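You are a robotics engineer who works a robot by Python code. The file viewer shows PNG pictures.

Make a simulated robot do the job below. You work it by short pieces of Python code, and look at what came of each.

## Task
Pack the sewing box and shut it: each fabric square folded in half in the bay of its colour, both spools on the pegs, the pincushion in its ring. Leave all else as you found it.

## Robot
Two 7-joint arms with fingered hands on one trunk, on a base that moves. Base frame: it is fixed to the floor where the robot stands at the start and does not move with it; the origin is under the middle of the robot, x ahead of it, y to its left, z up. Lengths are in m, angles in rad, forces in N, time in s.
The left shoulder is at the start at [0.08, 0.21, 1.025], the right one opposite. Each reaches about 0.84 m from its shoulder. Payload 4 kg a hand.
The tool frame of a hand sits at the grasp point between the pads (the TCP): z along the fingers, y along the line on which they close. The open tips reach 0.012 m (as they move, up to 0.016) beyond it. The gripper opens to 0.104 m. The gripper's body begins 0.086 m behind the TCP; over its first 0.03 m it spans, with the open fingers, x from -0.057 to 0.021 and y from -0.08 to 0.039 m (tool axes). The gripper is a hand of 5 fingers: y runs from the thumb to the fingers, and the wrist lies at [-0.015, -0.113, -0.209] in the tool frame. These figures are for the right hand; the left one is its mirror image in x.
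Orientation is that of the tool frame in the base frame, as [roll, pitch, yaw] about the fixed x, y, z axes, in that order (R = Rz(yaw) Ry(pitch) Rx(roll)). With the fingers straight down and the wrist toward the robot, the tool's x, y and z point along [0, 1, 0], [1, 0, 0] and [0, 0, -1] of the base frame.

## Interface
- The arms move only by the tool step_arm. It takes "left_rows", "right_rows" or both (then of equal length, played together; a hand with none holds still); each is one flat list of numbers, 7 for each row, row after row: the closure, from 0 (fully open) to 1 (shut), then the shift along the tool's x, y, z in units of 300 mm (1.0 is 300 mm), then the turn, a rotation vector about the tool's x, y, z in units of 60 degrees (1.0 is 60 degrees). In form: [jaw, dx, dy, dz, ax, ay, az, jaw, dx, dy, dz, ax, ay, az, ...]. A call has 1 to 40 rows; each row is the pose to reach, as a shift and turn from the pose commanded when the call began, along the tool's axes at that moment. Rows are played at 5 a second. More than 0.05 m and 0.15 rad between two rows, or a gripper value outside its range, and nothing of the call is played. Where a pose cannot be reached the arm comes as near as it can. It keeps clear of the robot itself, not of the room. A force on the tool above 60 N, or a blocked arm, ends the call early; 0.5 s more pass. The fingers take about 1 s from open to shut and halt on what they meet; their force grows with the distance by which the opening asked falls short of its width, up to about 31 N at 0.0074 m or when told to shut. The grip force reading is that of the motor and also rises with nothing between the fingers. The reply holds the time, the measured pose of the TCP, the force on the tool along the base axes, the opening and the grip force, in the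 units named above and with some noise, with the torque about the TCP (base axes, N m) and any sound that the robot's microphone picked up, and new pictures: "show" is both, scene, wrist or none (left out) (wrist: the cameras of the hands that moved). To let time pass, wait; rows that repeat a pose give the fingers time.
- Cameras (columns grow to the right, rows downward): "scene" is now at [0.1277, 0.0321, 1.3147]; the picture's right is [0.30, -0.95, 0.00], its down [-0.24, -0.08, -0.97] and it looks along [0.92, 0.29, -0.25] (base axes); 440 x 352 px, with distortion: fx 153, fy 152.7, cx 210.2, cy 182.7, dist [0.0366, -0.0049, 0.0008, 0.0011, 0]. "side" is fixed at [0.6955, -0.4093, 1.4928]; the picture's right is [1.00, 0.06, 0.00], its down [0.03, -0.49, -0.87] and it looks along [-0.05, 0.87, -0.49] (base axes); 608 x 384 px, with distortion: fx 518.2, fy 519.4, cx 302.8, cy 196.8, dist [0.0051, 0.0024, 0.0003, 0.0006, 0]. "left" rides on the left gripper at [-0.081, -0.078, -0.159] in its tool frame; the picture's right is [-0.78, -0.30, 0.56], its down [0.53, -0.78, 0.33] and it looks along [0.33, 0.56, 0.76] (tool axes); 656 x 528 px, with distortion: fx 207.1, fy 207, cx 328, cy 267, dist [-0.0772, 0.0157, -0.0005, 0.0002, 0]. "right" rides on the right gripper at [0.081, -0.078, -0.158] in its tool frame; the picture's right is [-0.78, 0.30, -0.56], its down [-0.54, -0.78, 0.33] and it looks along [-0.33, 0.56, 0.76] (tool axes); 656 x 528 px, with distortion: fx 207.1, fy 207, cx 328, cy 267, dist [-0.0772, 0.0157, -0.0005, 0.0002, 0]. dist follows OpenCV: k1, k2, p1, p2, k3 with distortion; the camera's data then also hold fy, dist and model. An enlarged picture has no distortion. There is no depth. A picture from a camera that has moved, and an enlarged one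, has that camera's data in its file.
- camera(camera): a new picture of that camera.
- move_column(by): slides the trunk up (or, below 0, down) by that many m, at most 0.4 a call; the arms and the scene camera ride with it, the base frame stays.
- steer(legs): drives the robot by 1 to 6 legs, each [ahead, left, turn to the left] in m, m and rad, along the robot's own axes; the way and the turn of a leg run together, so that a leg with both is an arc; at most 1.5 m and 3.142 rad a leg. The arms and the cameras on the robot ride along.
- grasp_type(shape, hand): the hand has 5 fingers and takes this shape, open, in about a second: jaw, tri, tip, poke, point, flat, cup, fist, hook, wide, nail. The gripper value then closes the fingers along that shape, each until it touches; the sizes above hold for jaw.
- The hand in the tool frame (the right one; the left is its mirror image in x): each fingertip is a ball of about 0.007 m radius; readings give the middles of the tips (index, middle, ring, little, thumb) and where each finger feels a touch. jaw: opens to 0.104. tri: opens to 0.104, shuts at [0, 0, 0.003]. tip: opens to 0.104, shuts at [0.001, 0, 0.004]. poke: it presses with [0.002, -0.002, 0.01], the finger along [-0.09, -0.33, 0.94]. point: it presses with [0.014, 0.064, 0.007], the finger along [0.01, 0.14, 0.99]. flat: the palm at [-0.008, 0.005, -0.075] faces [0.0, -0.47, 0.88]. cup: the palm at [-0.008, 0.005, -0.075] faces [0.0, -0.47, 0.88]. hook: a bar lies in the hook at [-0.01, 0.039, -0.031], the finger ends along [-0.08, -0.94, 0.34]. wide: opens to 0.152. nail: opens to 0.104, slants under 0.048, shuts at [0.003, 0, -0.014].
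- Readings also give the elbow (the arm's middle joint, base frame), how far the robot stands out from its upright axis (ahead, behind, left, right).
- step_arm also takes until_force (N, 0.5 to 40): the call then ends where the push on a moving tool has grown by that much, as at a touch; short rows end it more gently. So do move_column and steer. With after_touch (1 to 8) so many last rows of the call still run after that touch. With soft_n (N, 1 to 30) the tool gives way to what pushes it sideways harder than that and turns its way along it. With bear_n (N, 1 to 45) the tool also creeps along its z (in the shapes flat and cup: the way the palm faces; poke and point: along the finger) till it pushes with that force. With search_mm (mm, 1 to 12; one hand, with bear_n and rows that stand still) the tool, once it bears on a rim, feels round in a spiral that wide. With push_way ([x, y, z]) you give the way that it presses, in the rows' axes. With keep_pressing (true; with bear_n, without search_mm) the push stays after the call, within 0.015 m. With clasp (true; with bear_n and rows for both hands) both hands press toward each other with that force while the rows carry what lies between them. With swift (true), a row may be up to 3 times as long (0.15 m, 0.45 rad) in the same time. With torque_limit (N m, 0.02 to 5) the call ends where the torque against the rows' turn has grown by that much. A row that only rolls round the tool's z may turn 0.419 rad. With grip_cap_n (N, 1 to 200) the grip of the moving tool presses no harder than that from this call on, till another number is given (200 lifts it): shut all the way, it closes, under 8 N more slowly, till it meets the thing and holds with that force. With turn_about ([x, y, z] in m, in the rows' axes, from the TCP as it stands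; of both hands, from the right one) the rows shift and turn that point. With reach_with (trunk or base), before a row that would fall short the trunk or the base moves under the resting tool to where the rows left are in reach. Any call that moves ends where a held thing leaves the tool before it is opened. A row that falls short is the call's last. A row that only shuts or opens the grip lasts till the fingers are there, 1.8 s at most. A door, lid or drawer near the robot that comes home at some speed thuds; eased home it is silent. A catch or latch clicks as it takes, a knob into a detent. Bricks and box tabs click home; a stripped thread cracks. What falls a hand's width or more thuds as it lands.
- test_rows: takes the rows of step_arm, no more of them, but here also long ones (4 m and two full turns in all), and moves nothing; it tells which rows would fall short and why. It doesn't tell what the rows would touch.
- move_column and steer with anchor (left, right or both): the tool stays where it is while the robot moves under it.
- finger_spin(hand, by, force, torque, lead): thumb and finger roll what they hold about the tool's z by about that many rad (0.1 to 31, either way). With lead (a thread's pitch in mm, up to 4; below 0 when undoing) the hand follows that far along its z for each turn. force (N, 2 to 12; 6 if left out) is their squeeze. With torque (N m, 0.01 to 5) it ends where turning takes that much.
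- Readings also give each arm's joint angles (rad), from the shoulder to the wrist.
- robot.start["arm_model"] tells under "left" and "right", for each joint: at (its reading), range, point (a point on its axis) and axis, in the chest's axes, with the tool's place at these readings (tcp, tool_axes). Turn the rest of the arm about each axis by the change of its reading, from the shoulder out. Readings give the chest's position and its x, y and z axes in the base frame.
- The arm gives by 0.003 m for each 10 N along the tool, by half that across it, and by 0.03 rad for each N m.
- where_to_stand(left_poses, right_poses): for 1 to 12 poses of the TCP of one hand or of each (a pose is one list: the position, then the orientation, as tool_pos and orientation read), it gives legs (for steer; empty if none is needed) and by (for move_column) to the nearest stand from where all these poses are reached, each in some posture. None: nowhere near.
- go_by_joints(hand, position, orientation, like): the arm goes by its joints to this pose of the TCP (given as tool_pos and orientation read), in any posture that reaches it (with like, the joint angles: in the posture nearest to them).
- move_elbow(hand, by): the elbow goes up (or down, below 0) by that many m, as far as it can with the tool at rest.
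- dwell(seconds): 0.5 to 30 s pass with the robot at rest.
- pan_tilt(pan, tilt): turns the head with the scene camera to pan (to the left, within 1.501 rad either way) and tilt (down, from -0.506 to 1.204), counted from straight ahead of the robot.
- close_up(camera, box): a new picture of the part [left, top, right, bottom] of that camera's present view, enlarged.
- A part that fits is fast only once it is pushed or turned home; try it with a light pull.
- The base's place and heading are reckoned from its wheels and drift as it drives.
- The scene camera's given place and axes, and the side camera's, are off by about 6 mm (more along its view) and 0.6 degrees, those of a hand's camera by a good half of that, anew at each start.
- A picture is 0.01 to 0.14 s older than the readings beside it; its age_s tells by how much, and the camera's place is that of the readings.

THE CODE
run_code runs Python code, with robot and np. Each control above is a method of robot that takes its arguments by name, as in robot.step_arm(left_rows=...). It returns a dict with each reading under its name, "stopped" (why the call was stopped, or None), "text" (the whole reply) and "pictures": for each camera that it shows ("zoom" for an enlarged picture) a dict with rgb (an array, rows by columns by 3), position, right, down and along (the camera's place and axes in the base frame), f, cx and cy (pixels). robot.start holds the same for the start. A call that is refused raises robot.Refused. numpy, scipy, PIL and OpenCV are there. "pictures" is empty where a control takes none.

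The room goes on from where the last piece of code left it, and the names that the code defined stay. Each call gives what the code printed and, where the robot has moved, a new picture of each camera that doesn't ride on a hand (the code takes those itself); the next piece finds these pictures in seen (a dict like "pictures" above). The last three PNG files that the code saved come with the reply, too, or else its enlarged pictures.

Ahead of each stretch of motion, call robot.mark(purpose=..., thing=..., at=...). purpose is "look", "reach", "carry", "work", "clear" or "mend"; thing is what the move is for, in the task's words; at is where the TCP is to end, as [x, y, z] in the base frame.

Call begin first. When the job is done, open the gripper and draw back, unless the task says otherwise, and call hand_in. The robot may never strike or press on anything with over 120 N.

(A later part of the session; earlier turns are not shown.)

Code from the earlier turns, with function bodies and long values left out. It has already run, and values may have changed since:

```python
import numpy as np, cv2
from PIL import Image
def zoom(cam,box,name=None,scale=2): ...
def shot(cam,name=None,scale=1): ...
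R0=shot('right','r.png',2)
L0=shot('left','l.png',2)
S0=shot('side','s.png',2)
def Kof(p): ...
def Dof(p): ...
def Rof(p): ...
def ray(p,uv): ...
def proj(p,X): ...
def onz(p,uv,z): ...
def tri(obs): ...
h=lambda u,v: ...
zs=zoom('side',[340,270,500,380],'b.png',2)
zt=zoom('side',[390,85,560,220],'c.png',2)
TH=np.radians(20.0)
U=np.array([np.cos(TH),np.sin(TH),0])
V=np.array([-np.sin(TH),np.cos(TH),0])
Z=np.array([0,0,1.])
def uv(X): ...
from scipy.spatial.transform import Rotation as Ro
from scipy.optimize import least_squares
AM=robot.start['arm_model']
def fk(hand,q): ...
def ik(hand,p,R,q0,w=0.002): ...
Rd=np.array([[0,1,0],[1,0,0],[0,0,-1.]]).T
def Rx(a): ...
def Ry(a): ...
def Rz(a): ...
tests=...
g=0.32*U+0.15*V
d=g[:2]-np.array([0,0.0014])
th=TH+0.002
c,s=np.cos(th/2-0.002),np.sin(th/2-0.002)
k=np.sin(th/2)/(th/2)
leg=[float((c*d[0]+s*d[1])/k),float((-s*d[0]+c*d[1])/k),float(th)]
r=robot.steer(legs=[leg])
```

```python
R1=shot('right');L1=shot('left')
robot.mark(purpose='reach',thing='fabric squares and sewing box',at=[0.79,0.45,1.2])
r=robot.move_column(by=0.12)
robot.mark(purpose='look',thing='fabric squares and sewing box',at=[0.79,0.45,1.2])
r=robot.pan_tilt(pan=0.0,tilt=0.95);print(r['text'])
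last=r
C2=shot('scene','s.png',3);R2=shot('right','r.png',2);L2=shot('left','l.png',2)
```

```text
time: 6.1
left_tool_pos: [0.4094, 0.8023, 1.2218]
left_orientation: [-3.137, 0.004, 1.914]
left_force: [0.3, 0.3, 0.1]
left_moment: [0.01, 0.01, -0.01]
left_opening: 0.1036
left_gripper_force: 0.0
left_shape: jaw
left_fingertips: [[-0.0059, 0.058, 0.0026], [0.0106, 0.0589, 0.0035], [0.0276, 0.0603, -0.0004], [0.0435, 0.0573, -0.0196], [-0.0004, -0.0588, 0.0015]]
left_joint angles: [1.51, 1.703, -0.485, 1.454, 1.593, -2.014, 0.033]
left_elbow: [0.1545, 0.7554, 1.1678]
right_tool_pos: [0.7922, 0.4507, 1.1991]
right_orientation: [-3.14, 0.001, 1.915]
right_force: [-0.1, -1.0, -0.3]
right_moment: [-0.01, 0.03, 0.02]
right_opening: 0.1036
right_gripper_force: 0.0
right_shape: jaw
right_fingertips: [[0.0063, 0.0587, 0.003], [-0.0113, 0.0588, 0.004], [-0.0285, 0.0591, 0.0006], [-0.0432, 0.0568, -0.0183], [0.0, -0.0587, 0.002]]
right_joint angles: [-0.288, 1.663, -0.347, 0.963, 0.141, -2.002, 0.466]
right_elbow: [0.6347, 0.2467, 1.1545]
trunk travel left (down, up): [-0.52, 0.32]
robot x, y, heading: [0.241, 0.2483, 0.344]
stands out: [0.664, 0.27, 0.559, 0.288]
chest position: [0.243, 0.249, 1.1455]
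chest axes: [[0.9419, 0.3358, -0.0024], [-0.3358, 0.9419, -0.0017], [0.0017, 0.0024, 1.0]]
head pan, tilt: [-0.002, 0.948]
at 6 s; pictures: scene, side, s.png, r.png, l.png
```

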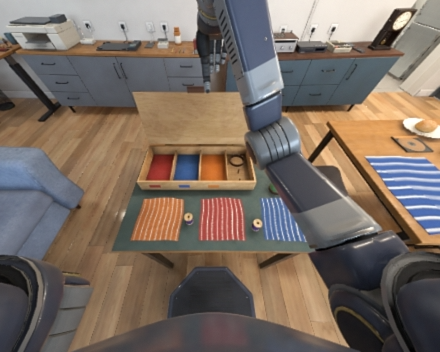

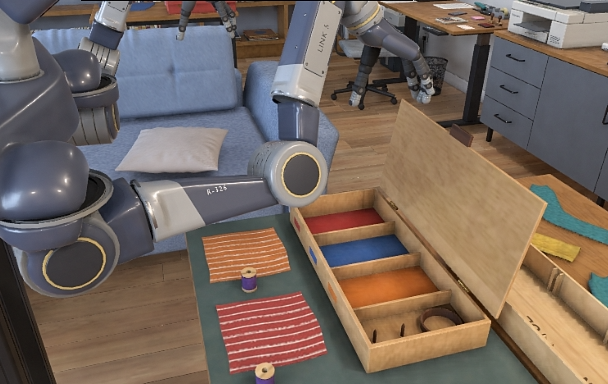

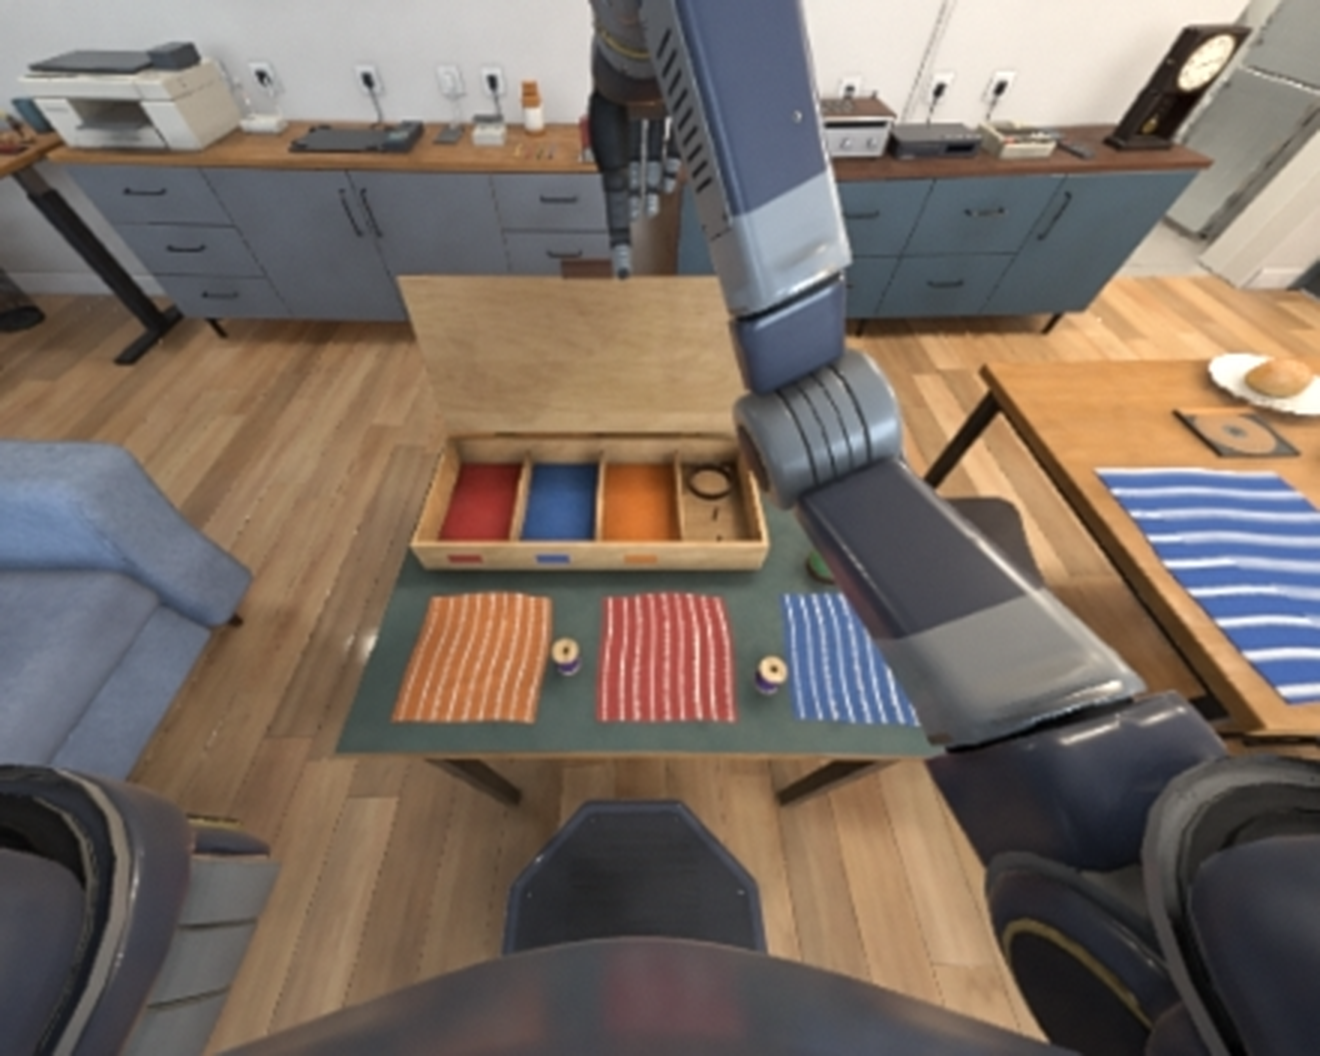

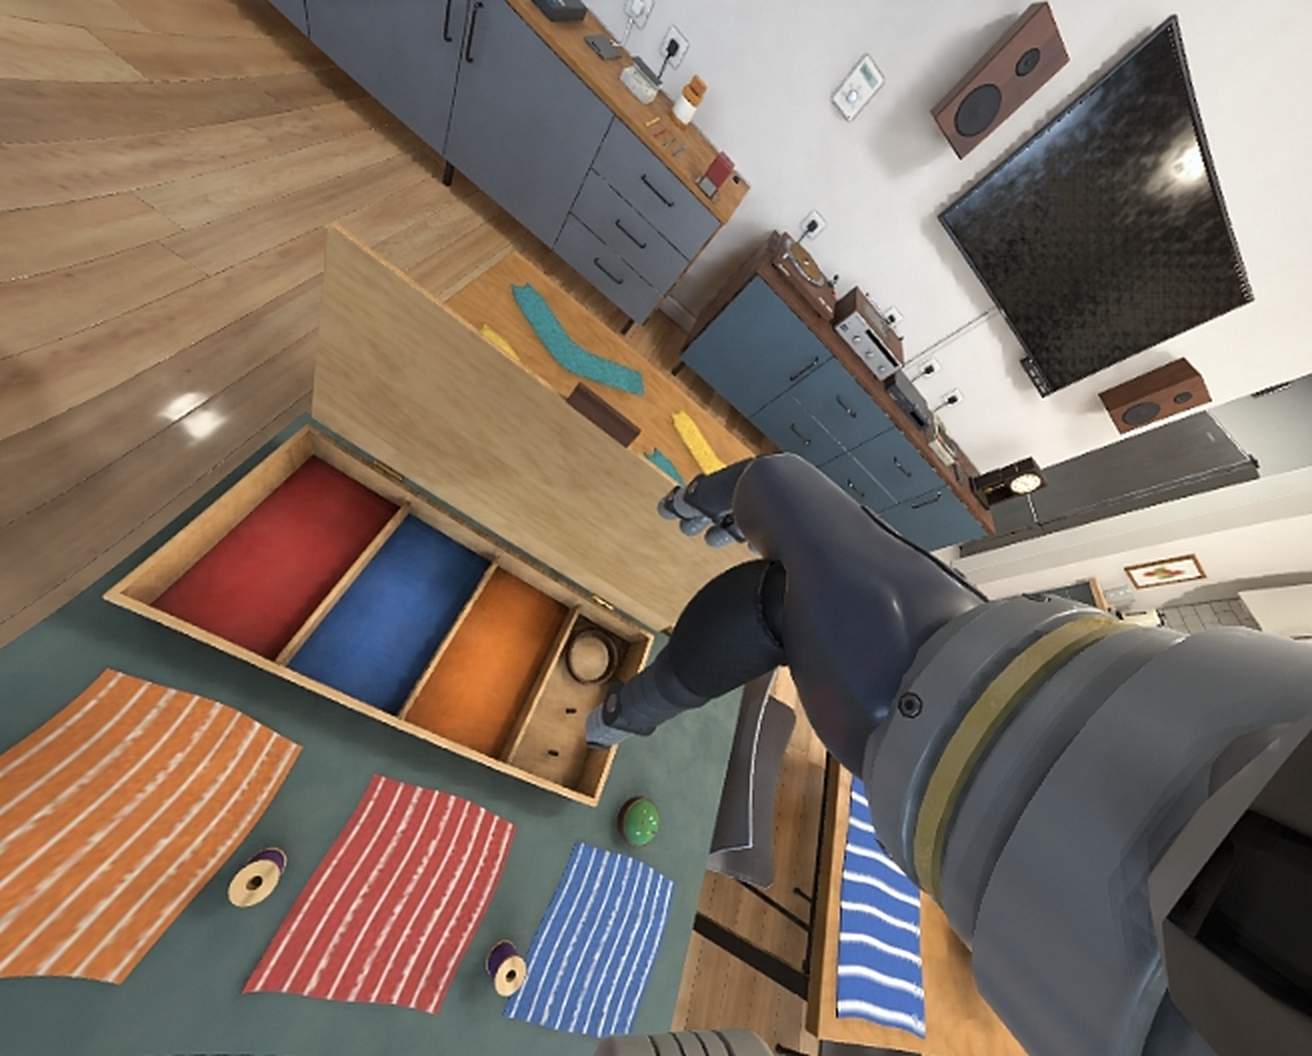

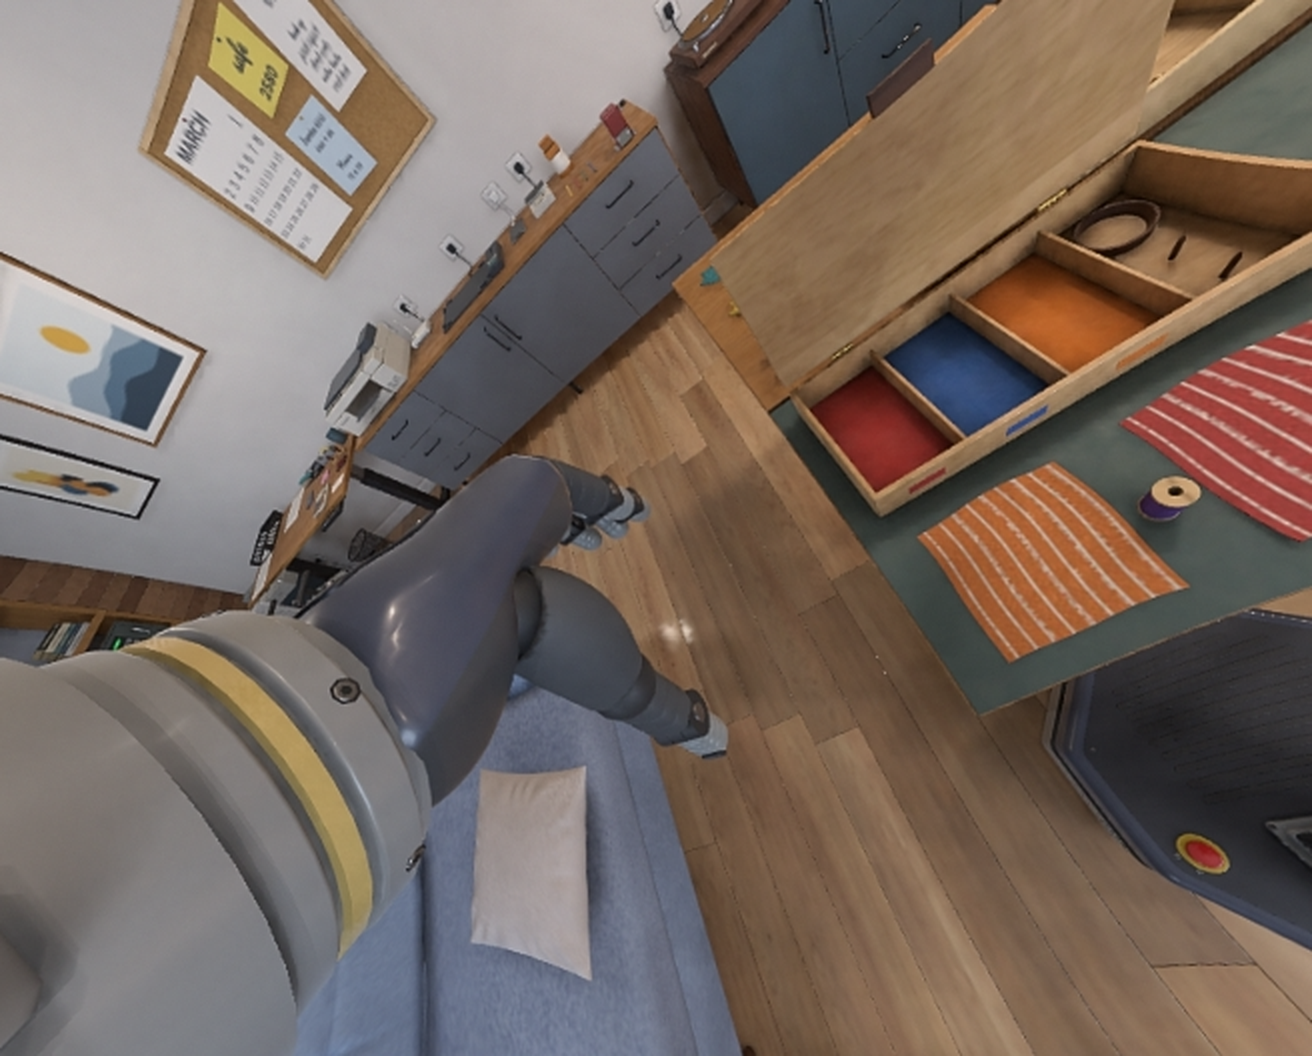

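```python
Ra=zoom('right',[220,280,350,410],'a.png',2)
Rb=zoom('right',[40,195,250,365],'b.png',2)
La=zoom('left',[500,55,656,180],'c.png',2)
for z in (Ra,Rb,La):print({a:(b if a!='rgb' else b.shape) for a,b in z.items()})
```

```text
{'position': array([0.6913, 0.5017, 1.3595]), 'right': array([ 0.5399, -0.6304,  0.5578]), 'down': array([-0.553 , -0.7652, -0.3296]), 'along': array([ 0.6347, -0.1306, -0.7617]), 'f': 789.2, 'cx': 502.2, 'cy': -49.8, 'age_s': 0.047, 'rgb': (527, 656, 3)}
{'position': array([0.6913, 0.5017, 1.3595]), 'right': array([ 0.5399, -0.6304,  0.5578]), 'down': array([-0.553 , -0.7652, -0.3296]), 'along': array([ 0.6347, -0.1306, -0.7617]), 'f': 566.8, 'cx': 871.8, 'cy': 223.4, 'age_s': 0.047, 'rgb': (527, 656, 3)}
{'position': array([0.3632, 0.7006, 1.3802]), 'right': array([-0.0185, -0.8334, -0.5524]), 'down': array([-0.9125,  0.2398, -0.3312]), 'along': array([ 0.4085,  0.498 , -0.7649]), 'f': 774.1, 'cx': -683.7, 'cy': 872.4, 'age_s': 0.043, 'rgb': (527, 656, 3)}
at 6 s; pictures: a.png, b.png, c.png
```

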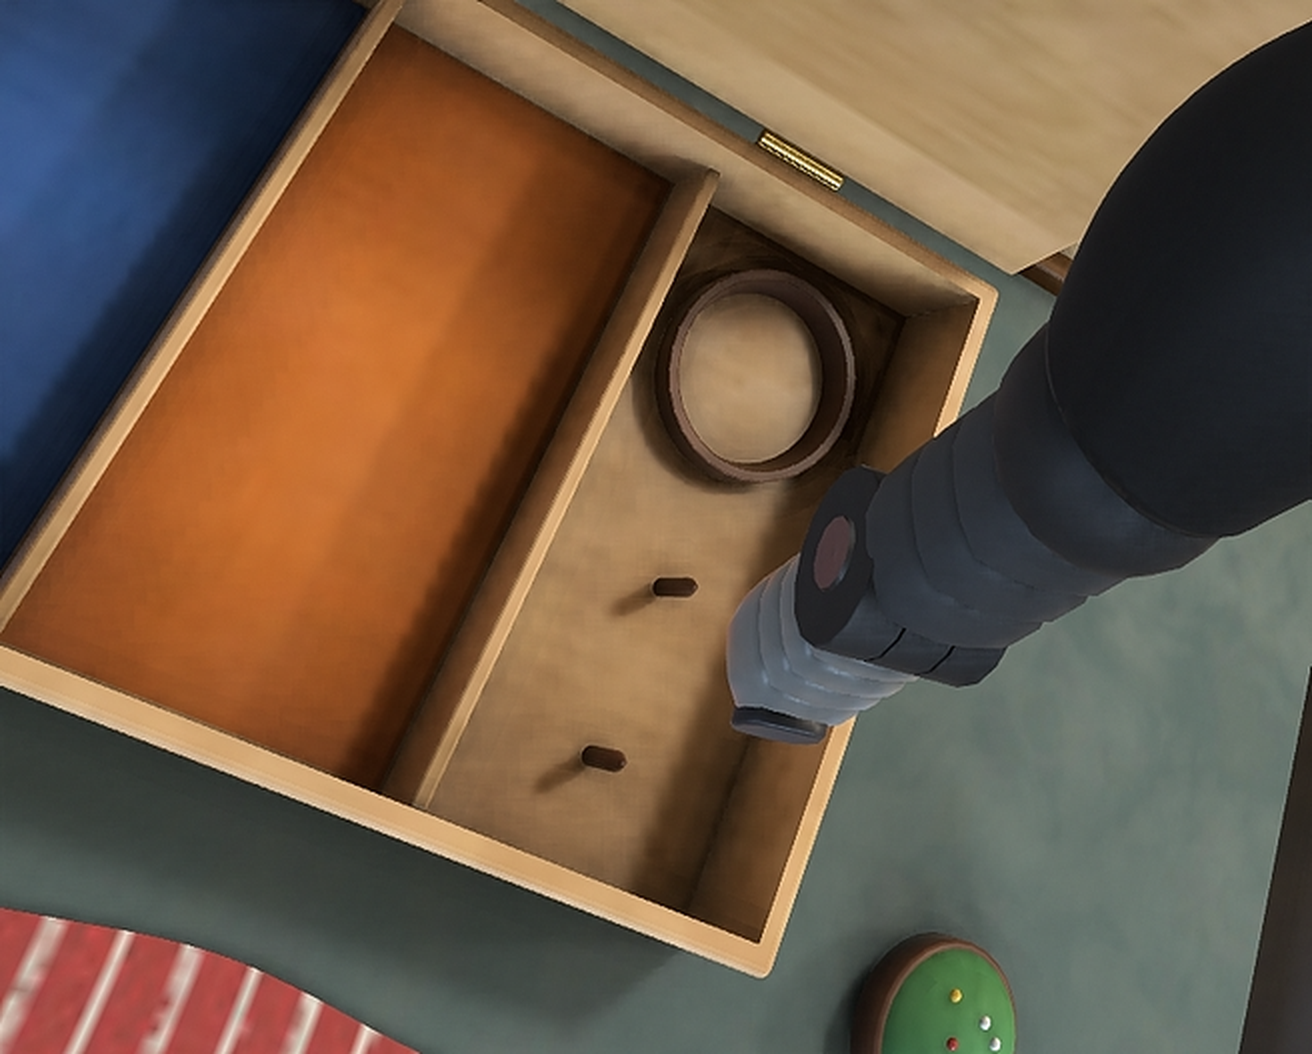

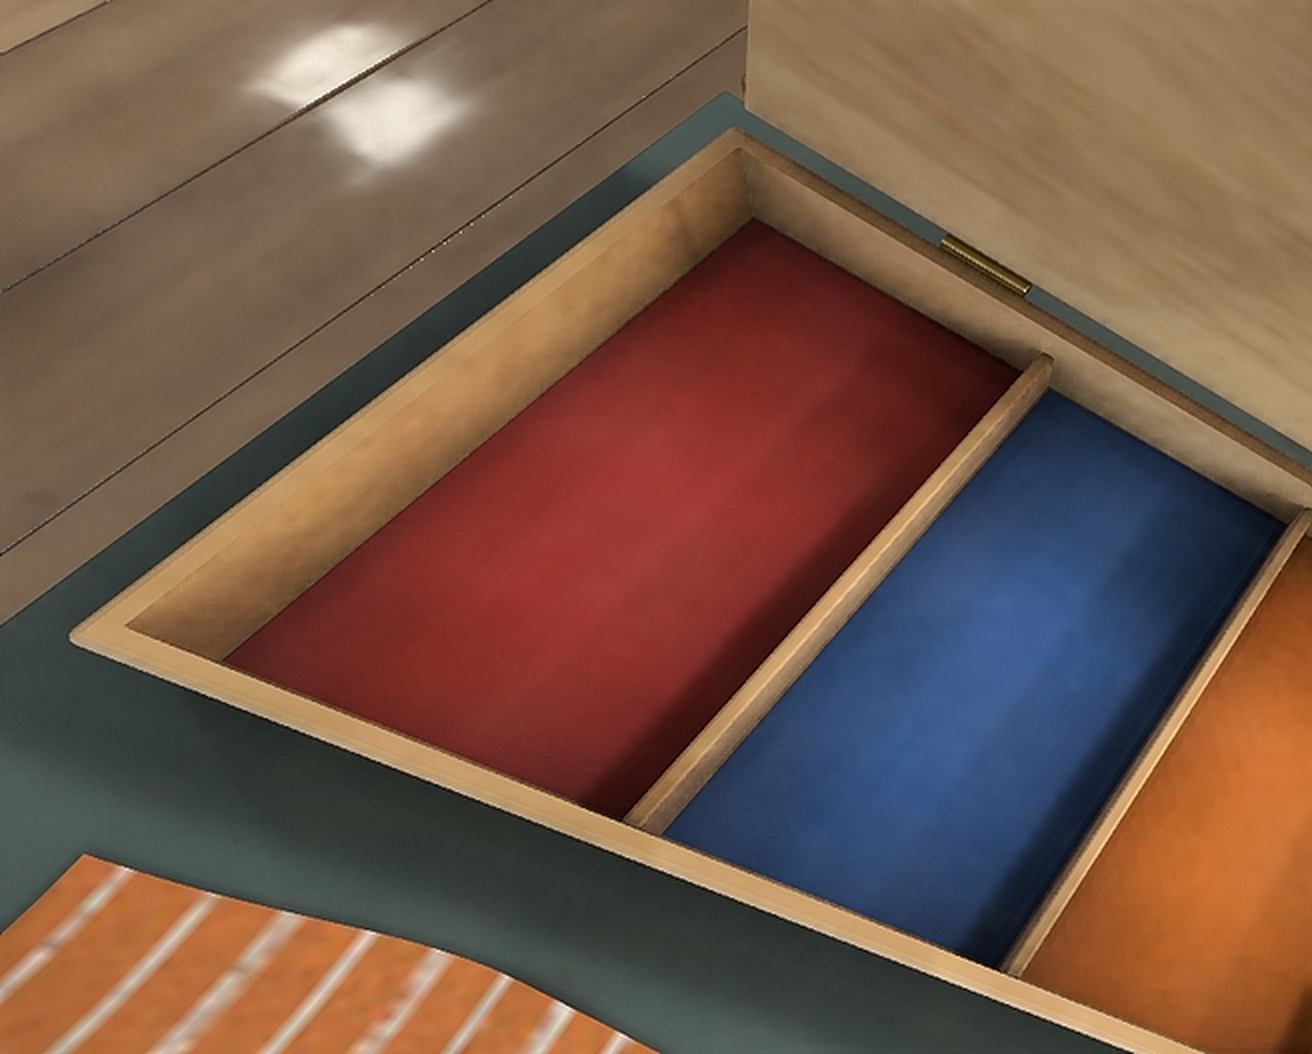

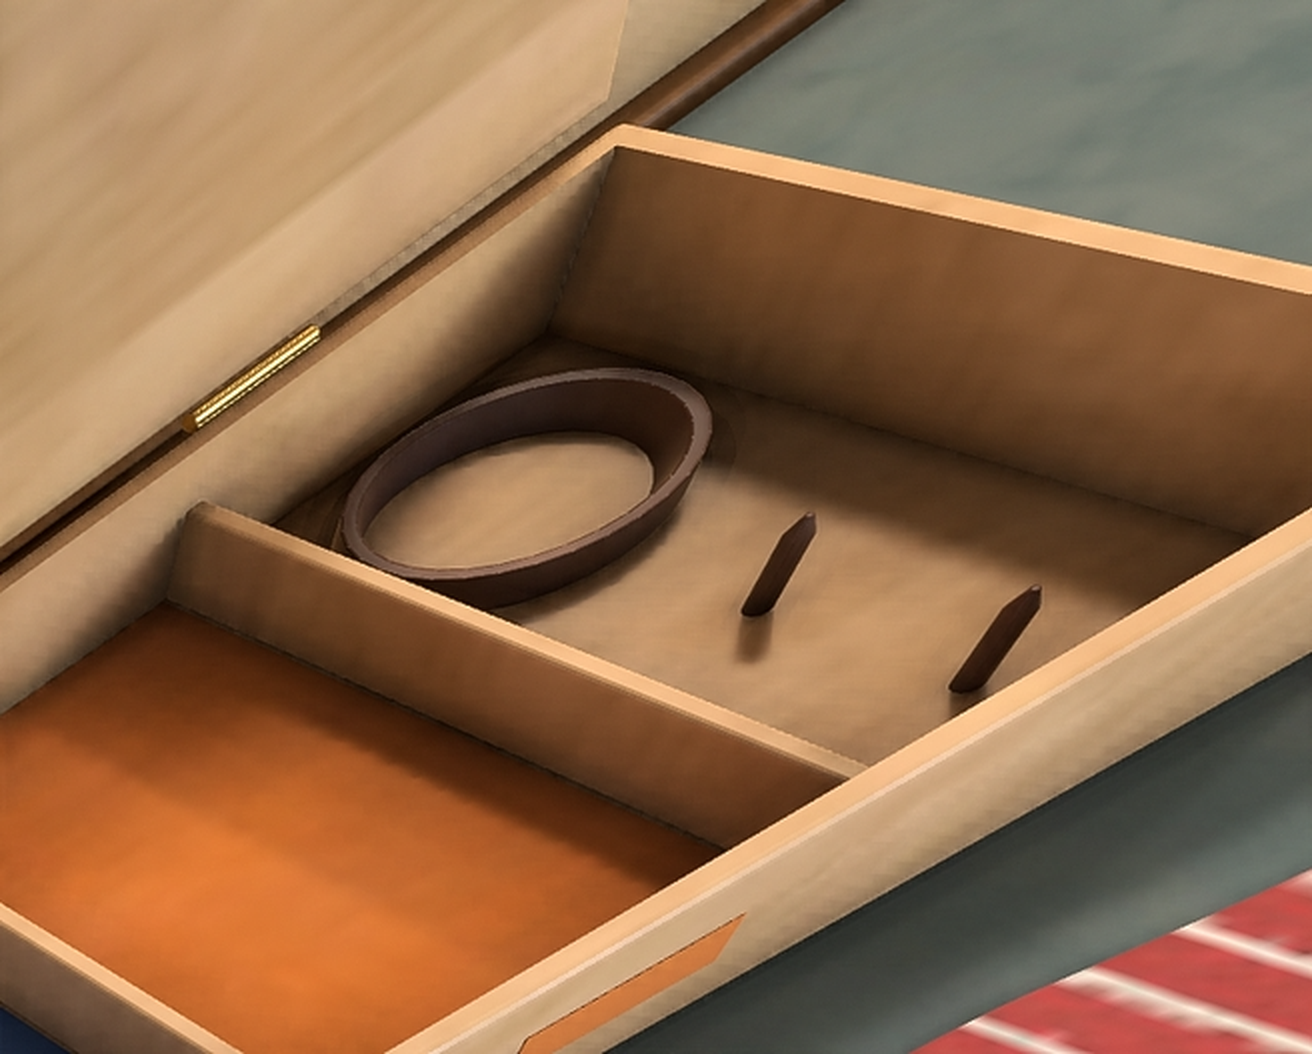

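```python
Ca=zoom('scene',[125,135,285,255],'a.png',3)
Sa=zoom('side',[190,175,500,384],'b.png',2)
Lb=zoom('left',[380,140,620,340],'c.png',2)
```

```text
at 6 s; pictures: a.png, b.png, c.png
```

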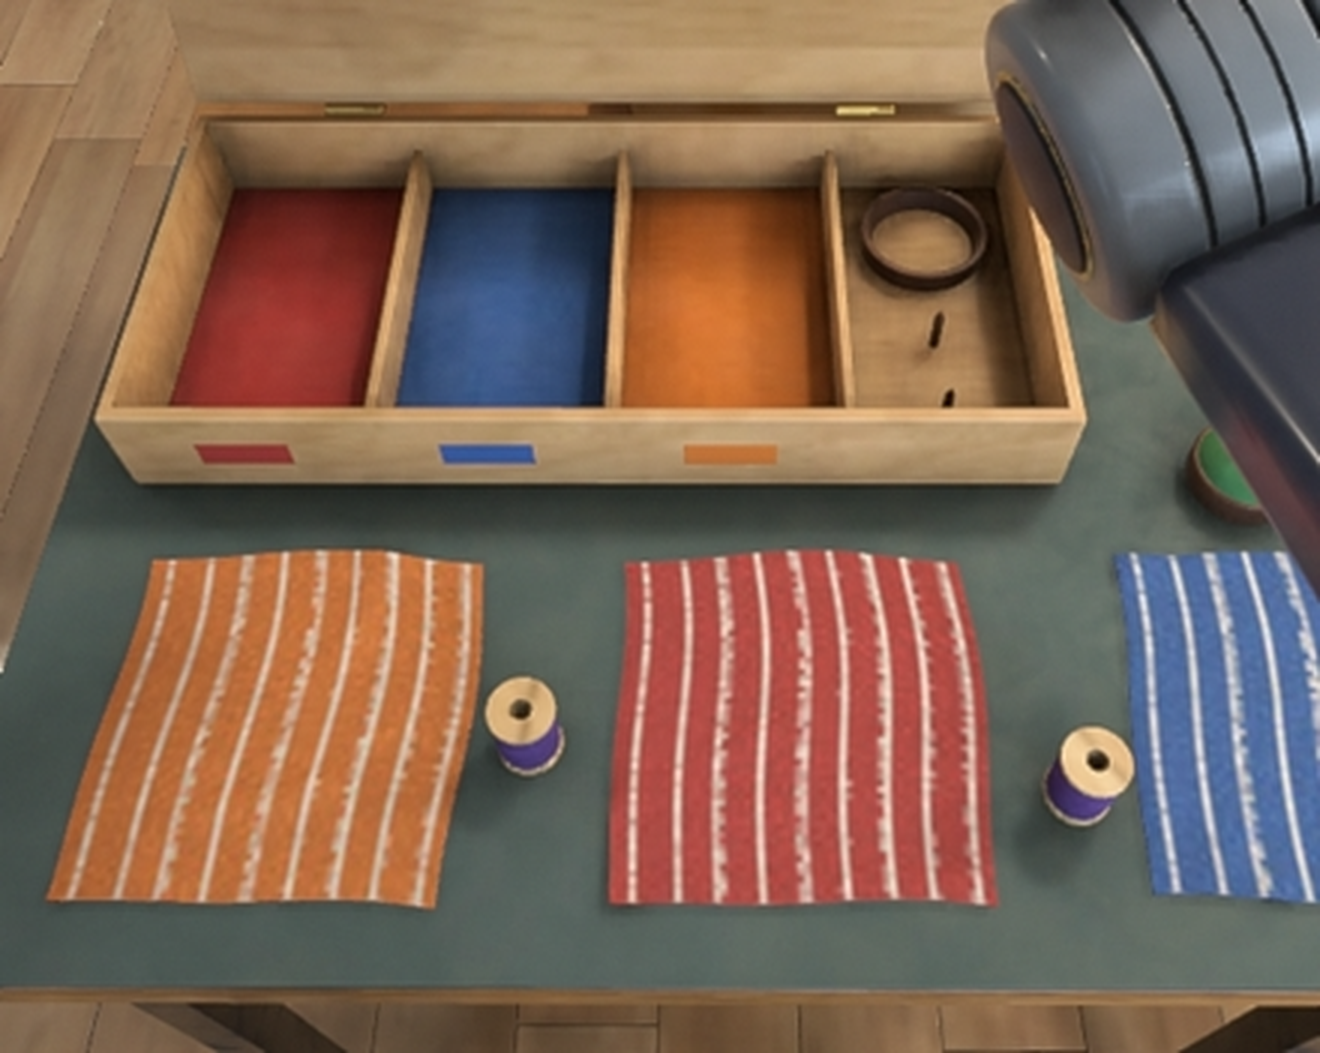

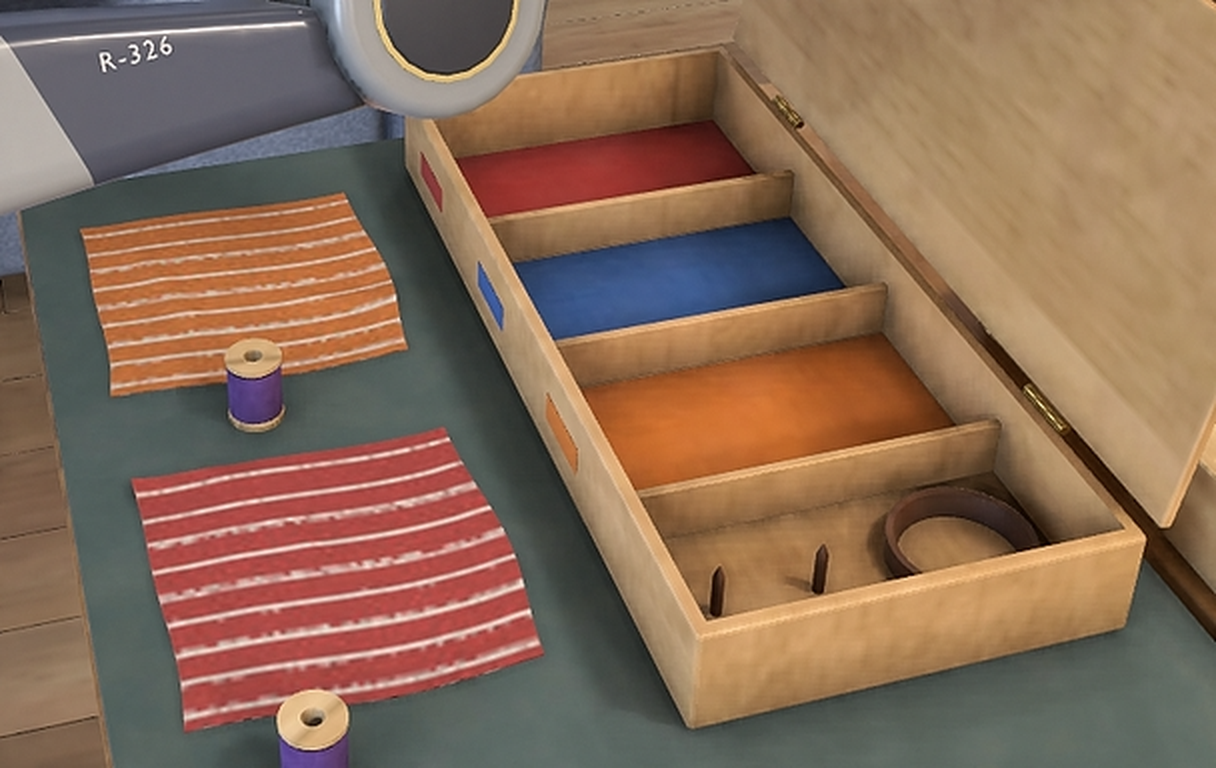

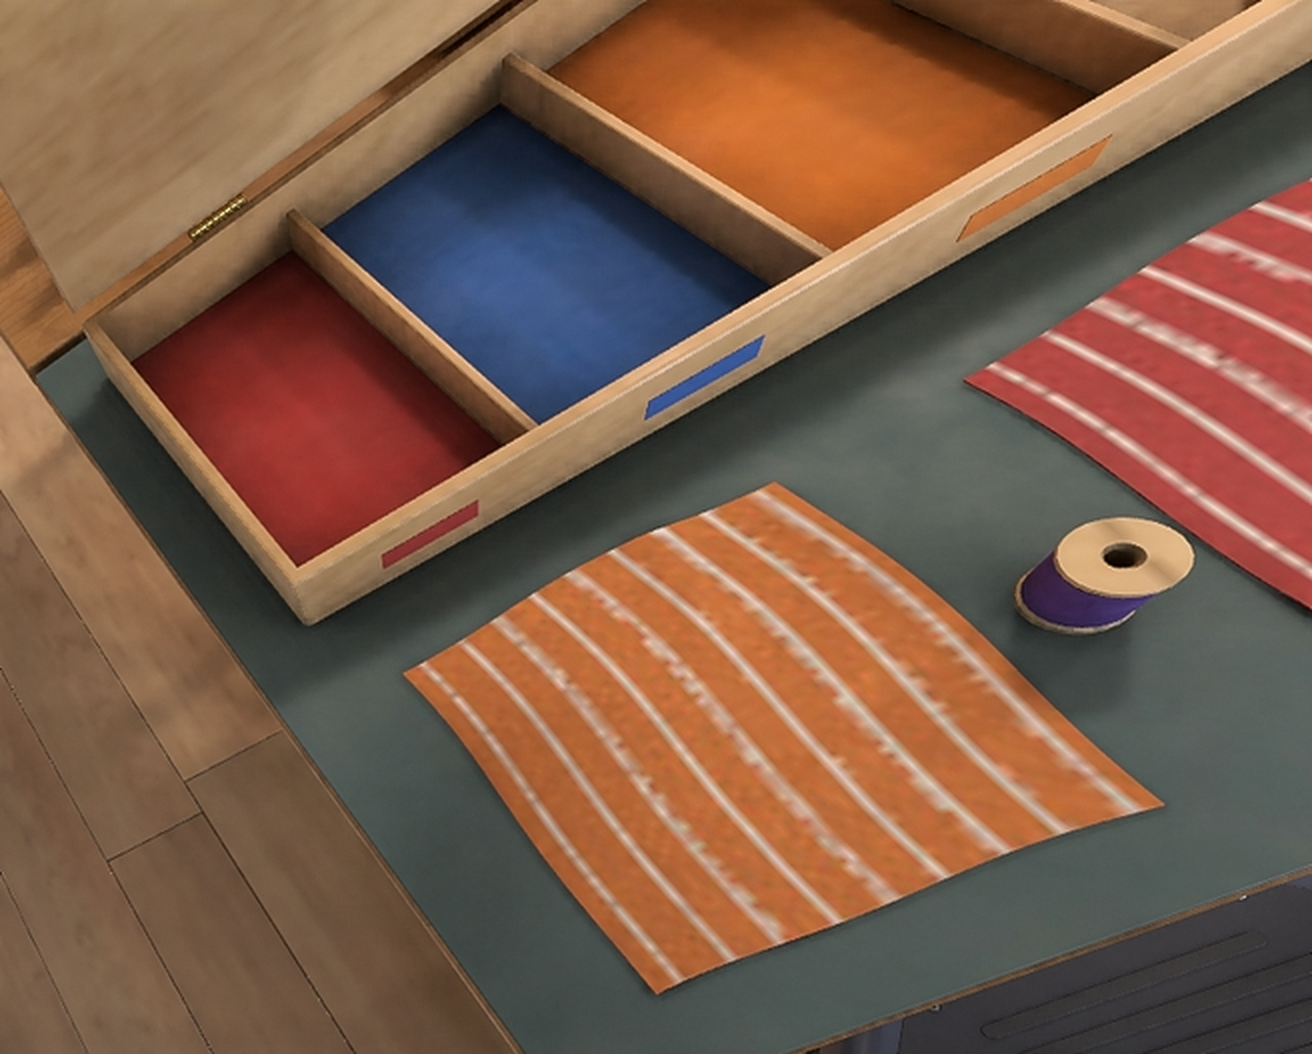

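```python
def h3(u,v):return ((u+0.5)/3-0.5,(v+0.5)/3-0.5)
for p,n in [(Ra,'right'),(Rb,'right'),(R2,'right'),(R1,'right'),(La,'left'),(Lb,'left'),(L2,'left'),(Ca,'scene'),(C2,'scene'),(Sa,'side'),(zs,'side'),(zt,'side'),(S0,'side')]:p['cam']=n
OBS={
'peg1':[(Ra,h(624,761)),(La,h(1037,588)),(Ca,h3(950,391)),(zs,h(296,413))],
'peg2':[(Ra,h(696,587)),(La,h(811,514)),(Ca,h3(941,313)),(zs,h(493,373))],
'peg1b':[(Ra,h(592,756)),(La,h(964,685)),(zs,h(288,501))],
'peg2b':[(Ra,h(662,586)),(La,h(755,609)),(Ca,h3(933,344)),(zs,h(482,458))],
'inFR':[(Ra,h(759,943)),(Ca,h3(1066,408)),(zs,h(270,516))],
'inBR':[(Ra,h(976,298)),(La,h(616,147)),(zs,h(1064,342))],
'inFL':[(Rb,h(126,626)),(Lb,h(298,567)),(Ca,h3(113,407))],
'inBL':[(Rb,h(741,148)),(Ca,h3(207,123)),(Sa,h(719,52))],
'flBL':[(Rb,h(755,217)),(Ca,h3(234,188)),(Sa,h(713,120))],
'flBR':[(Ra,h(903,319)),(La,h(549,335)),(Ca,h3(995,187))],
'div3':[(Ra,h(714,172)),(La,h(203,503)),(Ca,h3(831,152)),(zs,h(826,136))],
'div2':[(Lb,h(512,55)),(Ca,h3(624,152)),(Sa,h(884,284))],
'div1':[(Rb,h(1046,354)),(Lb,h(292,211)),(Ca,h3(417,152)),(Sa,h(789,172))],
'orBL':[(Rb,h(84,854)),(Lb,h(403,674)),(Ca,h3(153,561)),(Sa,h(344,193))],
'orBR':[(R2,h(303,747)),(Lb,h(776,482)),(Ca,h3(484,564)),(Sa,h(407,349))],
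'orFR':[(R2,h(121,984)),(Lb,h(1165,804)),(Ca,h3(435,908)),(Sa,h(111,396))],
'orFL':[(Lb,h(658,994)),(Ca,h3(48,899)),(Sa,h(80,228))],
'redBL':[(R2,h(374,775)),(Lb,h(963,380)),(Ca,h3(626,563)),(Sa,h(445,428))],
'redBR':[(R2,h(516,824)),(Ca,h3(958,563)),(Sa,h(543,656))],
'redFR':[(R2,h(438,1014)),(Ca,h3(998,906)),(Sa,h(185,731))],
'redFL':[(R2,h(243,993)),(Ca,h3(609,904)),(Sa,h(132,479))],
'blBL':[(R2,h(578,842)),(Ca,h3(1116,554))],
'blFL':[(R2,h(504,1017)),(Ca,h3(1154,893))],
'spL':[(R2,h(254,883)),(Lb,h(1125,556)),(Ca,h3(521,709)),(Sa,h(254,356))],
'spR':[(R2,h(509,974)),(Ca,h3(1097,761)),(Sa,h(313,716))],
'ring':[(Ra,h(762,375)),(La,h(527,474)),(Ca,h3(924,233))],
'hingeR':[(Ra,h(801,161)),(La,h(253,378)),(Ca,h3(865,110)),(zs,h(916,114))],
'hingeL':[(Rb,h(986,265)),(Lb,h(217,218)),(Ca,h3(355,109)),(Sa,h(789,111))],
'lidTL':[(R2,h(329,226)),(L2,h(708,250)),(C2,h3(398,277)),(zt,h(191,80))],
'tabTL':[(R2,h(579,383)),(L2,h(866,96)),(C2,h3(561,260)),(zt,h(482,221))],
'tabTR':[(R2,h(640,431)),(L2,h(930,40)),(zt,h(586,292))],
}
CAL={c:np.zeros(6) for c in ['right','left','scene','side']}
SIG={'right':(.0035,.006),'left':(.0035,.006),'scene':(.006,.0105),'side':(.012,.015)}
def corr(p,cal=None):
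    c=(cal or CAL)[p['cam']];R=Rof(p);q=dict(p)
    q['position']=np.array(p['position'])+R.T@c[:3];R2_=Ro.from_rotvec(c[3:]).as_matrix()@R
    q['right'],q['down'],q['along']=R2_;return q
def BA(OBS,same,vert,extra=None):
    names=list(OBS);X0=np.array([tri(OBS[n])[0] for n in names]);cams=list(CAL)
    rays={n:[(p,Rof(p)@ray(p,u)[1]) for p,u in OBS[n]] for n in names}
    def f(x):
        cal={c:x[6*i:6*i+6] for i,c in enumerate(cams)};X=dict(zip(names,x[24:].reshape(-1,3)));res=[]
        Rc={c:Ro.from_rotvec(cal[c][3:]).as_matrix() for c in cams}
        for c in cams:res+=list(cal[c][:3]/SIG[c][0])+list(cal[c][3:]/SIG[c][1])
        for n in names:
            for p,d in rays[n]:
                R=Rof(p);y=Rc[p['cam']]@(R@(X[n]-p['position'])-cal[p['cam']][:3]);res+=list((y/np.linalg.norm(y)-d)/0.0015)
        for g in same:
            zz=np.array([X[n][2] for n in g]);res+=list((zz-zz.mean())/0.0007)
        for a,b in vert:res+=list((X[a]-X[b])[:2]/0.0005)
        if extra:res+=list(extra(X))
        return np.array(res)
    s=least_squares(f,np.r_[np.concatenate([CAL[c] for c in cams]),X0.ravel()],loss='soft_l1',x_scale=0.01)
    for i,c in enumerate(cams):CAL[c]=s.x[6*i:6*i+6]
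    return dict(zip(names,s.x[24:].reshape(-1,3)))
SAME=[['orBL','orBR','orFR','orFL','redBL','redBR','redFR','redFL','blBL','blFL'],['inFR','inBR','inFL','inBL'],['peg1','peg2'],['peg1b','peg2b','flBL','flBR'],['div1','div2','div3'],['spL','spR'],['hingeR','hingeL']]
VERT=[('peg1','peg1b'),('peg2','peg2b'),('inBL','flBL'),('inBR','flBR')]
P=BA(OBS,SAME,VERT)
print(CAL)
for n in P:print(n,uv(P[n]),tri([(corr(p),u) for p,u in OBS[n]])[1])
```

```text
{'right': array([ 0.0005, -0.0003, -0.0021, -0.0039, -0.0042,  0.0037]), 'left': array([ 0.0015,  0.0017,  0.0023, -0.0011, -0.0014, -0.0029]), 'scene': array([ 0.0015, -0.0076, -0.0019,  0.0044,  0.0005, -0.0043]), 'side': array([ 0.0042,  0.0056,  0.0006, -0.0003, -0.0098,  0.0014])}
peg1 [0.8517 0.0073 0.8108] [0.5, 0.2, 0.8, 0.5]
peg2 [0.9079 0.0063 0.8109] [0.2, 0.2, 0.4, 0.3]
peg1b [0.8517 0.0072 0.7812] [0.7, 0.8, 0.1]
peg2b [0.908  0.0063 0.7812] [0.5, 0.4, 0.2, 0.2]
inFR [ 0.819  -0.0463  0.8371] [0.9, 1.1, 0.4]
inBR [ 1.0389 -0.0491  0.8371] [0.5, 0.4, 0.2]
inFL [0.8255 0.4562 0.837 ] [0.3, 0.5, 0.5]
inBL [1.0459 0.4532 0.8371] [0.4, 0.2, 0.1]
flBL [1.0459 0.4531 0.7812] [0.3, 0.3, 0.2]
flBR [ 1.0388 -0.0492  0.7813] [0.3, 0.8, 1.0]
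div3 [1.0393 0.0622 0.8154] [0.9, 0.6, 0.8, 0.9]
div2 [1.0397 0.1934 0.8155] [0.6, 0.2, 0.7]
div1 [1.0423 0.3259 0.8154] [1.4, 0.7, 0.2, 0.8]
orBL [0.768  0.4423 0.776 ] [0.3, 0.3, 0.4, 0.1]
orBR [0.7634 0.2647 0.7759] [0.5, 0.0, 0.7, 0.6]
orFR [0.5855 0.2707 0.7758] [0.0, 0.6, 0.3, 0.3]
orFL [0.5905 0.448  0.7762] [0.2, 0.3, 0.3]
redBL [0.763  0.1881 0.776 ] [1.0, 0.4, 0.4, 0.5]
redBR [0.7619 0.0105 0.7756] [1.4, 1.6, 0.9]
redFR [0.5835 0.013  0.7758] [0.5, 0.4, 0.2]
redFL [0.5851 0.1904 0.7766] [0.8, 0.8, 0.4]
blBL [ 0.7653 -0.0772  0.7761] [0.3, 0.3]
blFL [ 0.588  -0.0596  0.776 ] [0.6, 0.6]
spL [0.6636 0.2324 0.816 ] [0.6, 0.1, 0.3, 0.3]
spR [ 0.6362 -0.0307  0.8156] [1.3, 1.4, 0.3]
ring [0.9865 0.0056 0.7953] [0.8, 0.6, 0.3]
hingeR [1.0515 0.041  0.8378] [0.6, 0.2, 0.3, 0.4]
hingeL [1.0558 0.3627 0.8377] [0.3, 1.3, 0.8, 0.8]
lidTL [1.0929 0.4549 1.0784] [3.5, 7.1, 1.9, 2.5]
tabTL [1.1043 0.237  1.0945] [0.6, 1.2, 0.8, 1.2]
tabTR [1.1023 0.1685 1.0951] [1.0, 0.6, 0.5]
at 6 s; pictures: none, as the robot has not moved
```

```python
TH=np.radians(19.25)
U=np.array([np.cos(TH),np.sin(TH),0]);V=np.array([-np.sin(TH),np.cos(TH),0])
RT=np.array([U,V,Z]).T
def W(p):return RT@np.array(p,float)
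for n in P:print(n,uv(P[n]).round(4),end='; ')
from scipy.interpolate import PchipInterpolator
def pose(hd,r=None):
    r=r or last
    return RT.T@np.array(r[hd+'_tool_pos']),RT.T@Ro.from_euler('xyz',r[hd+'_orientation']).as_matrix()
JAW={'left':0.,'right':0.}
def jw(o):return float(np.clip(1-o/0.104,0,1))
def spline(hd,wps,step=0.04,rstep=0.12,n=None,ease=True):
    p0,R0_=pose(hd)
    ps=[p0];rs=[np.zeros(3)];js=[JAW[hd]];Rp=R0_;s=[0]
    for p,R,j in wps:
        R=Rp if R is None else R;p=np.array(p,float);j=js[-1] if j is None else j
        s.append(s[-1]+max(np.linalg.norm(p-ps[-1])/step,Ro.from_matrix(Rp.T@R).magnitude()/rstep,abs(j-js[-1])/0.25,0.3))
        ps.append(p);rs.append(Ro.from_matrix(R0_.T@R).as_rotvec());js.append(j);Rp=R
    F=PchipInterpolator(s,np.c_[ps,rs,js]) if len(s)>2 else (lambda t:np.c_[ps,rs,js][0]+np.outer(t/s[-1],np.c_[ps,rs,js][1]-np.c_[ps,rs,js][0]))
    N=n or int(np.ceil(s[-1]))+(2 if ease else 0)
    while True:
        if ease and N>=4:
            w=np.ones(N);w[0]=0.5;w[-1]=0.3;w[-2]=0.7
        else:w=np.ones(N)
        Y=F(np.cumsum(w)/w.sum()*s[-1])
        A=np.vstack([np.r_[p0,0,0,0,JAW[hd]],Y])
        dr=(Ro.from_rotvec(A[:-1,3:6]).inv()*Ro.from_rotvec(A[1:,3:6])).magnitude()
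        if n or (np.linalg.norm(np.diff(A[:,:3],axis=0),axis=1).max()<0.049 and dr.max()<0.147):break
        N+=1
    return [(y[:3],R0_@Ro.from_rotvec(y[3:6]).as_matrix(),float(np.clip(y[6],0,1))) for y in Y]
def torows(hd,seq):
    p0,R0_=pose(hd);out=[]
    for p,R,j in seq:out+=[float(j)]+list(R0_.T@(np.array(p)-p0)/0.3)+list(Ro.from_matrix(R0_.T@R).as_rotvec()/(np.pi/3))
    return [float(x) for x in out]
def status(r,hds):
    print('t',r['time'],'stopped',r['stopped'],'chest z',r['chest position'][2])
    for hd in hds:
        p,R=pose(hd,r);print(hd,'p',p,'rot',Ro.from_matrix(R@Rd.T).as_euler('xyz',degrees=True).round(1),'F',(RT.T@np.array(r[hd+'_force'])).round(1),'open',r[hd+'_opening'],'grip',r[hd+'_gripper_force'],'q',r[hd+'_joint angles'],'elbow',uv(r[hd+'_elbow']).round(2))
    known=('time','left_','right_','trunk','robot x','stands','chest','head')
    for l in r['text'].split('\n'):
        if not l.startswith(known) or 'touch' in l or 'mean' in l:print('  >',l)
def play(left=None,right=None,test=False,**kw):
    global last
    a={}
    if left and right:
        n=max(len(left),len(right));left=left+[left[-1]]*(n-len(left));right=right+[right[-1]]*(n-len(right))
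    if left:a['left_rows']=torows('left',left)
    if right:a['right_rows']=torows('right',right)
    if test:
        r=robot.test_rows(**a);print(len(left or right),'rows:',r['text']);return r
    r=robot.step_arm(**a,**kw);last=r
    for hd,s in (('left',left),('right',right)):
        if s:JAW[hd]=s[-1][2]
    status(r,[hd for hd,s in (('left',left),('right',right)) if s]);return r
def mark(purpose,thing,p):robot.mark(purpose=purpose,thing=thing,at=[float(x) for x in W(p)])
def cshot(cam,name=None,scale=2):
    p=shot(cam,name,scale);p['cam']=cam;return corr(p)
def czoom(cam,box,name=None,scale=2):
    p=zoom(cam,[int(x) for x in box],name,scale);p['cam']=cam;return corr(p)
def look(cam,c,rad,name=None,scale=2):
    p=cshot(cam);H,Wd=p['rgb'].shape[:2]
    pts=proj(p,[W(np.array(c)+rad*np.array(d)) for d in [(1,0,0),(-1,0,0),(0,1,0),(0,-1,0),(0,0,1),(0,0,-.3)]])
    a=np.clip(pts.min(0),0,[Wd-20,H-20]);b=np.clip(pts.max(0),a+15,[Wd,H])
    return czoom(cam,[a[0],a[1],b[0],b[1]],name,scale)
def plan(p,u0,u1,v0,v1,z,name=None,res=0.0003,grid=0.02):
    us=np.arange(u1,u0,-res);vs=np.arange(v1,v0,-res);uu,vv=np.meshgrid(us,vs,indexing='ij')
    X=np.c_[uu.ravel(),vv.ravel(),np.full(uu.size,z)]@RT.T
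    Xc=(X-p['position'])@Rof(p).T;x=Xc[:,0]/Xc[:,2];y=Xc[:,1]/Xc[:,2];k=Dof(p);r2=x*x+y*y;g=1+k[0]*r2+k[1]*r2*r2
    mx=(x*g+2*k[2]*x*y+k[3]*(r2+2*x*x))*p['f']+p['cx'];my=(y*g+k[2]*(r2+2*y*y)+2*k[3]*x*y)*p.get('fy',p['f'])+p['cy']
    im=cv2.remap(p['rgb'],mx.reshape(uu.shape).astype('f4'),my.reshape(uu.shape).astype('f4'),cv2.INTER_CUBIC);ov=im.copy()
    for u in np.arange(np.ceil(u0/grid)*grid,u1,grid):
        i=int(round((u1-u)/res));cv2.line(ov,(0,i),(im.shape[1],i),(255,255,0),1);cv2.putText(im,'%.2f'%u,(2,i-2),0,.45,(255,255,0),1)
    for v in np.arange(np.ceil(v0/grid)*grid,v1,grid):
        i=int(round((v1-v)/res));cv2.line(ov,(i,0),(i,im.shape[0]),(255,255,0),1);cv2.putText(im,'%.2f'%v,(i+2,12),0,.45,(255,255,0),1)
    im=cv2.addWeighted(im,.75,ov,.25,0)
    if name:Image.fromarray(im).save(name)
    return im
plan(corr(Ca),0.54,0.84,0.0,0.52,0.776,'a.png',res=0.0004)
plan(corr(R2),0.54,0.88,-0.3,0.04,0.776,'b.png',res=0.0004)
print();print(pose('left'),pose('right'))
sq=spline('left',[([0.72,0.42,0.93],Rd,jw(0.032)),([0.74,0.364,0.82],Rd,jw(0.032)),([0.74,0.364,0.80],Rd,None)])
play(left=sq,test=True)
```

```text
peg1 [0.8515 0.0184 0.8108]; peg2 [0.9078 0.0181 0.8109]; peg1b [0.8515 0.0183 0.7812]; peg2b [0.9079 0.0182 0.7812]; inFR [ 0.8195 -0.0356  0.8371]; inBR [ 1.0395 -0.0355  0.8371]; inFL [0.8194 0.467  0.837 ]; inBL [1.0399 0.4668 0.8371]; flBL [1.0399 0.4668 0.7812]; flBR [ 1.0394 -0.0355  0.7813]; div3 [1.0384 0.0758 0.8154]; div2 [1.0371 0.207  0.8155]; div1 [1.038  0.3395 0.8154]; orBL [0.7621 0.4523 0.776 ]; orBR [0.7599 0.2746 0.7759]; orFR [0.5819 0.2784 0.7758]; orFL [0.5846 0.4557 0.7762]; redBL [0.7605 0.1981 0.776 ]; redBR [0.7617 0.0205 0.7756]; redFR [0.5833 0.0207 0.7758]; redFL [0.5826 0.1981 0.7766]; blBL [ 0.7662 -0.0671  0.7761]; blFL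 [ 0.5887 -0.0519  0.776 ]; spL [0.6605 0.2411 0.816 ]; spR [ 0.6365 -0.0224  0.8156]; ring [0.9863 0.0185 0.7953]; hingeR [1.0509 0.0547 0.8378]; hingeL [1.0509 0.3764 0.8377]; lidTL [1.0868 0.4691 1.0784]; tabTL [1.1011 0.2514 1.0945]; tabTR [1.1    0.1829 1.0951]; 
(array([0.651 , 0.6225, 1.2218]), array([[-0.0072,  1.    , -0.0046],
       [ 1.    ,  0.0072, -0.004 ],
       [-0.004 , -0.0046, -1.    ]])) (array([0.8965, 0.1643, 1.1991]), array([[-0.0082,  1.    , -0.0016],
       [ 1.    ,  0.0082, -0.001 ],
       [-0.001 , -0.0016, -1.    ]]))
15 rows: every row is in reach
left fingertips at the last pose, as now bent (base frame): [[0.635, 0.6, 0.798], [0.63, 0.617, 0.797], [0.625, 0.633, 0.801], [0.618, 0.646, 0.82], [0.522, 0.568, 0.799]]
at 6 s; pictures: scene, side, a.png, b.png
```

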